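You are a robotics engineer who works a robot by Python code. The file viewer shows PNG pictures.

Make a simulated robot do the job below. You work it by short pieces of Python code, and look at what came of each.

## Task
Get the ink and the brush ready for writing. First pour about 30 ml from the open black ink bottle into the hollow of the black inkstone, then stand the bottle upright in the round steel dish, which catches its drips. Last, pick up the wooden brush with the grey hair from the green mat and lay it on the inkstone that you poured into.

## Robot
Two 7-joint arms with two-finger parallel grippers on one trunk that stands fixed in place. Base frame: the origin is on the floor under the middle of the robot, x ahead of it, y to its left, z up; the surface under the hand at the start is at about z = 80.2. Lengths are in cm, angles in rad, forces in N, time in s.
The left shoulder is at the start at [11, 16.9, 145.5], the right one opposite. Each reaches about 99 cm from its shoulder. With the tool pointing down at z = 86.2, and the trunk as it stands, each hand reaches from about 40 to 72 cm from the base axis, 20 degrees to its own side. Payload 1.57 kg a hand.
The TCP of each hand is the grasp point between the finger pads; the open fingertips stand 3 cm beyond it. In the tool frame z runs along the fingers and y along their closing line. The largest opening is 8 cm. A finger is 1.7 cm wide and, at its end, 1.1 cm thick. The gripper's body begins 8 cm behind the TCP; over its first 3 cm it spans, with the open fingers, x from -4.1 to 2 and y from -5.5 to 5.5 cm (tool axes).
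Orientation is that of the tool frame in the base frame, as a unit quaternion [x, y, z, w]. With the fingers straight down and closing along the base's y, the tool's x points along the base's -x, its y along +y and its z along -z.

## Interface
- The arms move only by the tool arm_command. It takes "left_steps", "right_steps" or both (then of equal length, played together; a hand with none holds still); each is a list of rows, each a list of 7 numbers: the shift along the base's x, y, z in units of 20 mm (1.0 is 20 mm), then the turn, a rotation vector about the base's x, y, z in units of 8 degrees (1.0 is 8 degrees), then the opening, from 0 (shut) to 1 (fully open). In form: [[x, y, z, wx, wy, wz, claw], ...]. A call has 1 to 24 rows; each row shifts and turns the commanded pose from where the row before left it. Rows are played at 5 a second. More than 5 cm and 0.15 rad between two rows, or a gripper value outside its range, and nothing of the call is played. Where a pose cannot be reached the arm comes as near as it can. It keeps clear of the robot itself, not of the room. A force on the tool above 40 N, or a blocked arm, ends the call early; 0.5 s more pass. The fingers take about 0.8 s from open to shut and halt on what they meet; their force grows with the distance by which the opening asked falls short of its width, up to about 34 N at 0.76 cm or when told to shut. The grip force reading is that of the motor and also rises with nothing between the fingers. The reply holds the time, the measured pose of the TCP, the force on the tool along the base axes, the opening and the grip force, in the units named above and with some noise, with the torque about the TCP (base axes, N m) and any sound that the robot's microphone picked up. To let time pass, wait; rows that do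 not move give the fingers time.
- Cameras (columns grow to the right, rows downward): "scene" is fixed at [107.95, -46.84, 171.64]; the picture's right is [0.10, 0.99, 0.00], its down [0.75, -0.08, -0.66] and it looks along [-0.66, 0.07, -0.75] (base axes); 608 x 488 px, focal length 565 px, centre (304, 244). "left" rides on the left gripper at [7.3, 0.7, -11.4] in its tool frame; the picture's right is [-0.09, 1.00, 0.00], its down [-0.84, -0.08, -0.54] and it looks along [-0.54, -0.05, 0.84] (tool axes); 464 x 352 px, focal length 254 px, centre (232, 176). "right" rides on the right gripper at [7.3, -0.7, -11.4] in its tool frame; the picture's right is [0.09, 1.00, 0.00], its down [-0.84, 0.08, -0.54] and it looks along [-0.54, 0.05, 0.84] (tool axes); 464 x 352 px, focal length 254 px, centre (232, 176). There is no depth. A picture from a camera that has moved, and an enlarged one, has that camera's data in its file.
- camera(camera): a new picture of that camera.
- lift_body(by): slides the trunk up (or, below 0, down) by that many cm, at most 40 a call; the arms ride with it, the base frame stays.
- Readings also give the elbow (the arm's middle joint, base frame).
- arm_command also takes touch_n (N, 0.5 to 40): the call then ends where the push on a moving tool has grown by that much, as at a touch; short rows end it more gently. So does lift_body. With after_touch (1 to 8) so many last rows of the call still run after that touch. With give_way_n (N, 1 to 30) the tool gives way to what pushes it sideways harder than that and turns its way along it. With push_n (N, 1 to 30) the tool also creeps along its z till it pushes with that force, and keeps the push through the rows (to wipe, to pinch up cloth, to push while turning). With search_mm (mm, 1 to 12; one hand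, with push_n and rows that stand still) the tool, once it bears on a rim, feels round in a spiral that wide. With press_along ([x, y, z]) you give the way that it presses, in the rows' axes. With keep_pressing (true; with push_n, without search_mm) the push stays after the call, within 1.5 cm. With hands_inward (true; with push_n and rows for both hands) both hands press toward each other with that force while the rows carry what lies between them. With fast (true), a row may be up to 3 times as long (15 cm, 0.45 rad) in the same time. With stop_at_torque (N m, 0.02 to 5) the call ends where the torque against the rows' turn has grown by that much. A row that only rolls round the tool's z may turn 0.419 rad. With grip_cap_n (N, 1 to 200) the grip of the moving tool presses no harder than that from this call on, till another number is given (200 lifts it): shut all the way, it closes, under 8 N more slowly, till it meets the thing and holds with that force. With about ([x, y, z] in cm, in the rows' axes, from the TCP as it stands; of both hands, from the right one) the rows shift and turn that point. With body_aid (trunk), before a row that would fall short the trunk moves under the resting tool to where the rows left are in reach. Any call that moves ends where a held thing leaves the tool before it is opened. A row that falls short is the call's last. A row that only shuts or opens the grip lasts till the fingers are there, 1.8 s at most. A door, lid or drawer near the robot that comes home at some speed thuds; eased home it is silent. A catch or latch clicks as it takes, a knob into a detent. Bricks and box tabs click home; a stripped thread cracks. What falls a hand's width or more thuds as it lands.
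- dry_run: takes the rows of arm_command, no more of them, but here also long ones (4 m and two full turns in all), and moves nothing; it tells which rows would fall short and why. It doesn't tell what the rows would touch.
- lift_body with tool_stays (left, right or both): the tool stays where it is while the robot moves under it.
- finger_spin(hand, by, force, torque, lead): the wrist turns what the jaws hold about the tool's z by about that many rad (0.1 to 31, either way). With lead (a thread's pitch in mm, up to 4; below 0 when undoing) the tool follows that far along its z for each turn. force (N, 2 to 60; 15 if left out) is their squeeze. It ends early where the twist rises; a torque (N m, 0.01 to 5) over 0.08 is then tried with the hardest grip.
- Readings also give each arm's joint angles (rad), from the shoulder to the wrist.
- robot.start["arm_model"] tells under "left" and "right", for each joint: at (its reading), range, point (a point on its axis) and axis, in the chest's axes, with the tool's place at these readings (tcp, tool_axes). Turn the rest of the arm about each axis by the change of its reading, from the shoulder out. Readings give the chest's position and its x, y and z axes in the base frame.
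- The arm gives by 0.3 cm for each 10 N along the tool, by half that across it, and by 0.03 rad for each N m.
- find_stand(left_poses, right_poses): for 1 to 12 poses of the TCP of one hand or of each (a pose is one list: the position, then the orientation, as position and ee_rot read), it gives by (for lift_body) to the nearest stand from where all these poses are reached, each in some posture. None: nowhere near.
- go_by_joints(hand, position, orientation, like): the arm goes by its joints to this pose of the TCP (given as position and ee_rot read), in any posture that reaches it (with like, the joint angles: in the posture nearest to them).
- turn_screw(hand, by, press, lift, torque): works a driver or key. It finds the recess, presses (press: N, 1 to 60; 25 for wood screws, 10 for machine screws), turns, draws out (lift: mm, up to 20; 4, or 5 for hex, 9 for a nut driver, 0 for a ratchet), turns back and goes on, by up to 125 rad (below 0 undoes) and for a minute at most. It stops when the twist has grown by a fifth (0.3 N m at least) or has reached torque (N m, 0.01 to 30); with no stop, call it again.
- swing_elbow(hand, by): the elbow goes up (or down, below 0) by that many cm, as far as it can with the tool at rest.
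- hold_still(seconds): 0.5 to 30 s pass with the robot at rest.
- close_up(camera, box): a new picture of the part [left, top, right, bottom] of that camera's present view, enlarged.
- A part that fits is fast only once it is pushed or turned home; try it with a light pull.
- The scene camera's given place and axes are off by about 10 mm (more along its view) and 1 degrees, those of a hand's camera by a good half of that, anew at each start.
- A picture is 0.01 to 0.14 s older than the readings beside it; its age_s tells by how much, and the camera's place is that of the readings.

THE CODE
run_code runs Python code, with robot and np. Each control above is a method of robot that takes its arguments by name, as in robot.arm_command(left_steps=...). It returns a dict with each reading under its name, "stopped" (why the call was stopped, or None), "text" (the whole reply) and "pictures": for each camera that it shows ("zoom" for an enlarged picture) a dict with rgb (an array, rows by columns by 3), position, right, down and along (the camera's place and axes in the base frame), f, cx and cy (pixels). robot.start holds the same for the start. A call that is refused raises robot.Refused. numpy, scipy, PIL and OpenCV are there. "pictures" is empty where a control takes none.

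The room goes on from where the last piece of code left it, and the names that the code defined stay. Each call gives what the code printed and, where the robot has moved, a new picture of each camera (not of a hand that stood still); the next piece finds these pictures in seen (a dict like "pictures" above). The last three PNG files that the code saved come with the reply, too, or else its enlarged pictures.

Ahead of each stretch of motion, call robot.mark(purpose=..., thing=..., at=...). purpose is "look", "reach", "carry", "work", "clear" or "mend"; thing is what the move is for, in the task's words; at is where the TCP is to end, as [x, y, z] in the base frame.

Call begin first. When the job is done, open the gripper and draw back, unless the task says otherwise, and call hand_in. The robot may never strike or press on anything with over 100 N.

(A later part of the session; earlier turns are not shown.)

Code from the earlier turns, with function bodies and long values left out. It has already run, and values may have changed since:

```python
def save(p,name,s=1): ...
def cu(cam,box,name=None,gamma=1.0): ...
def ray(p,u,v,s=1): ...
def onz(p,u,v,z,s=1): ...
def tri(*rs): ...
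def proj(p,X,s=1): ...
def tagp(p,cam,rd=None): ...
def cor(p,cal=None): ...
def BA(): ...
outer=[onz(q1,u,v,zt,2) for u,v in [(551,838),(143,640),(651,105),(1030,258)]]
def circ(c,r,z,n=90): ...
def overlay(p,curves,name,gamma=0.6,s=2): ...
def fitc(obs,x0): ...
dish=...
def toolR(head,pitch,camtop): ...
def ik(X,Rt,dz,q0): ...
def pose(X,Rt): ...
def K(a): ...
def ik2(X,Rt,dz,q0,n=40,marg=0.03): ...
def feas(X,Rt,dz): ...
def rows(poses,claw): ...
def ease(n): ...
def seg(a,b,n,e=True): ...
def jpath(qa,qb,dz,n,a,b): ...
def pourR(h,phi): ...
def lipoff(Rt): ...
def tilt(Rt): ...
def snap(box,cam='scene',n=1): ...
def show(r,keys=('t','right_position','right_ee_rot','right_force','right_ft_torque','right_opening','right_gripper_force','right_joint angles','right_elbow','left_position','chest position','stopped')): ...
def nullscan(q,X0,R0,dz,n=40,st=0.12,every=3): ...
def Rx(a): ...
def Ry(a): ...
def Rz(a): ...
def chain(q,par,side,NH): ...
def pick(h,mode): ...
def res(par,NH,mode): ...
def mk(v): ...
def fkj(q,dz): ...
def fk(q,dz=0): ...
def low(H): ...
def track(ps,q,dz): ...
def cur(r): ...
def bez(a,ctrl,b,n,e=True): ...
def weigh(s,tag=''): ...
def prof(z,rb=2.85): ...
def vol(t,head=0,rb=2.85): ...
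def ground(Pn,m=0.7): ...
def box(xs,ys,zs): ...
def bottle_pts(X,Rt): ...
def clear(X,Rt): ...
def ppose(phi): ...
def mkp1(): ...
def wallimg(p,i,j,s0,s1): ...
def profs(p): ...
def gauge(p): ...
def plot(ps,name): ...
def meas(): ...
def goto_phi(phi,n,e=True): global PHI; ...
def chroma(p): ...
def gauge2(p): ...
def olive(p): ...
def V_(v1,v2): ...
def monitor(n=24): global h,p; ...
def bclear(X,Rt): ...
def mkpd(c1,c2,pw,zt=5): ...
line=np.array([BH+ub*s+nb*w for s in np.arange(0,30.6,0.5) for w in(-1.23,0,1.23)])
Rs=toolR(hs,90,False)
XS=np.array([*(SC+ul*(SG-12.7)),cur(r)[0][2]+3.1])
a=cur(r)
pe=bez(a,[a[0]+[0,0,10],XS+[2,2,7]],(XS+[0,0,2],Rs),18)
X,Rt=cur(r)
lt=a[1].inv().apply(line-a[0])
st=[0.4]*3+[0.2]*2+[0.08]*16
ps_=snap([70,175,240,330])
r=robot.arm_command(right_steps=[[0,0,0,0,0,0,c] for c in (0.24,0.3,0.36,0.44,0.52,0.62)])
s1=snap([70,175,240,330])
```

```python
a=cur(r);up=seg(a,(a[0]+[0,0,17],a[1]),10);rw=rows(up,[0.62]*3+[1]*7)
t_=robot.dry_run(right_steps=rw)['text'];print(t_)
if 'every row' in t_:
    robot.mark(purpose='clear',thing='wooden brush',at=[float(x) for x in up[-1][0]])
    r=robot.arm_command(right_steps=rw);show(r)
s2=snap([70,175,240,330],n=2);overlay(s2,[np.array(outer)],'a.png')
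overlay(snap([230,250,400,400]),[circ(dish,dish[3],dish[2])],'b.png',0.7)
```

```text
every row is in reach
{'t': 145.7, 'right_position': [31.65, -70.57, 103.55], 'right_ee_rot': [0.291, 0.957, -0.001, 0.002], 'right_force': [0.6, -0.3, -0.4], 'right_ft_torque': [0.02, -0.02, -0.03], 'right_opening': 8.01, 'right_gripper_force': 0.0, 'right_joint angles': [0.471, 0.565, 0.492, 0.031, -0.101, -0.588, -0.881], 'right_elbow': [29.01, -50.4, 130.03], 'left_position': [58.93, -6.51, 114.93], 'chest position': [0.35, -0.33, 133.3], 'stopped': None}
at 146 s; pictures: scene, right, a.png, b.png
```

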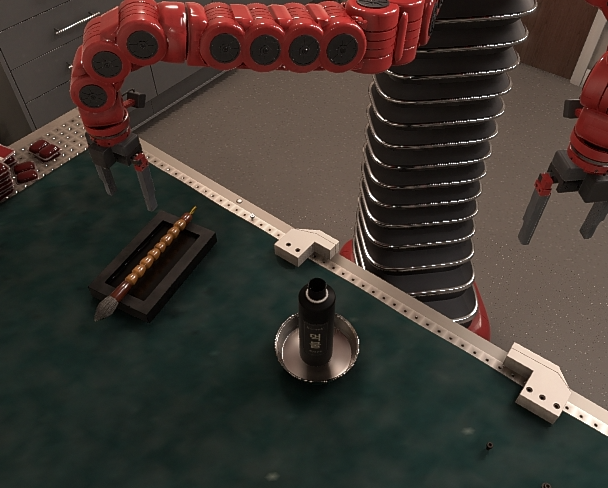

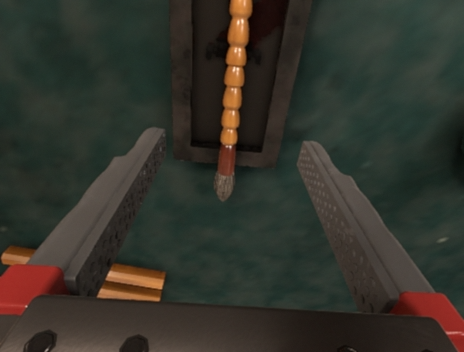

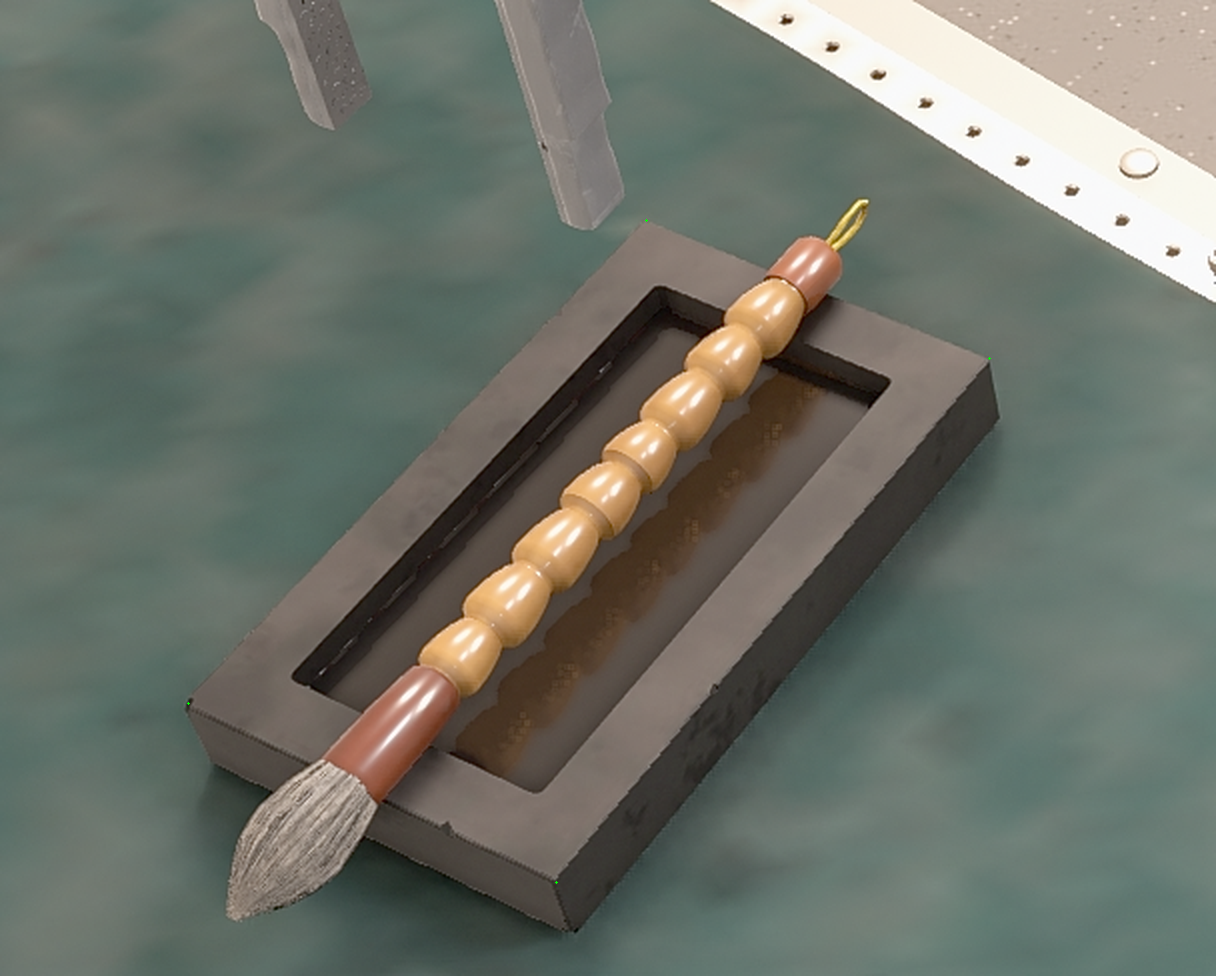

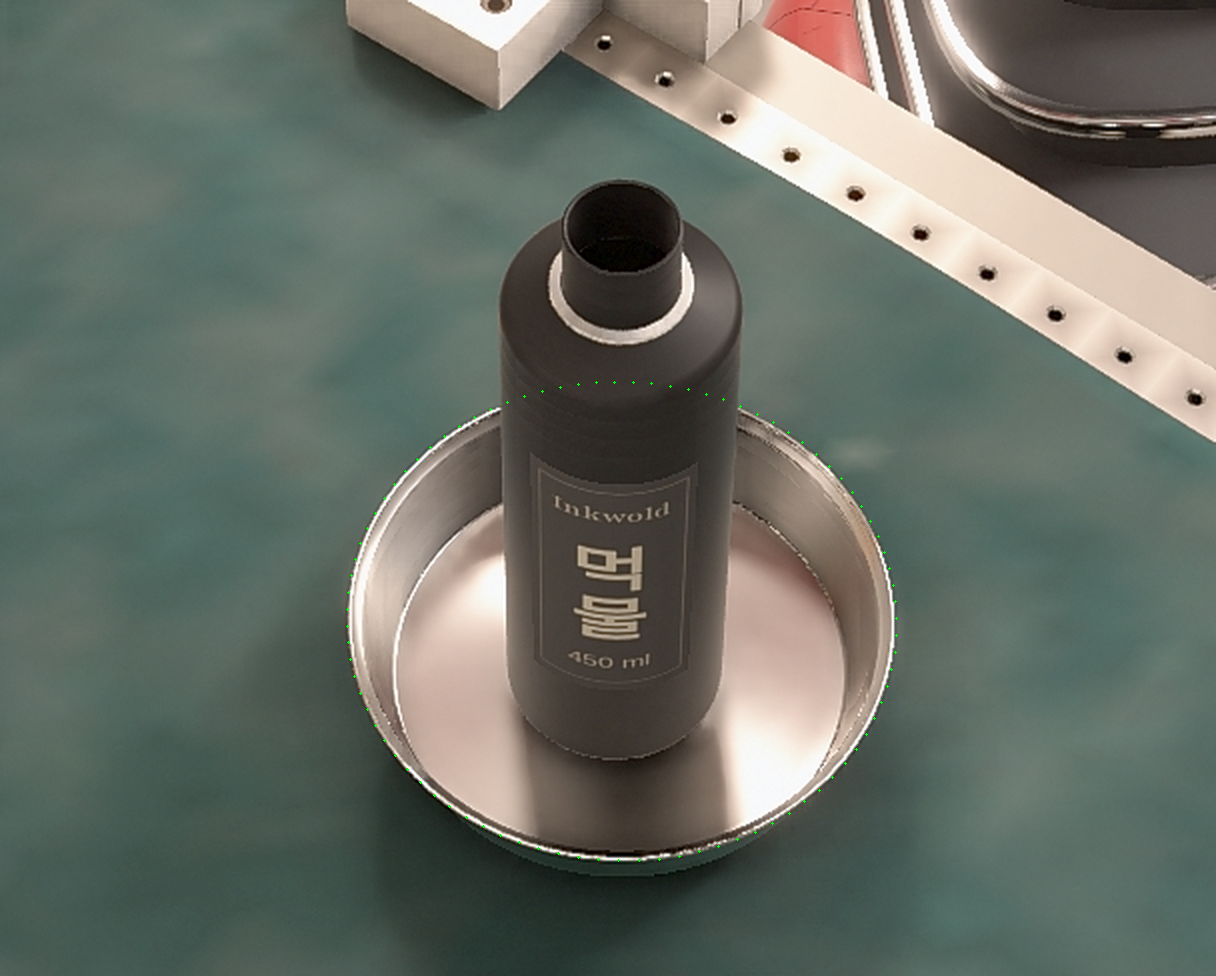

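Request:
hand_in()

```text
Handed in.
```

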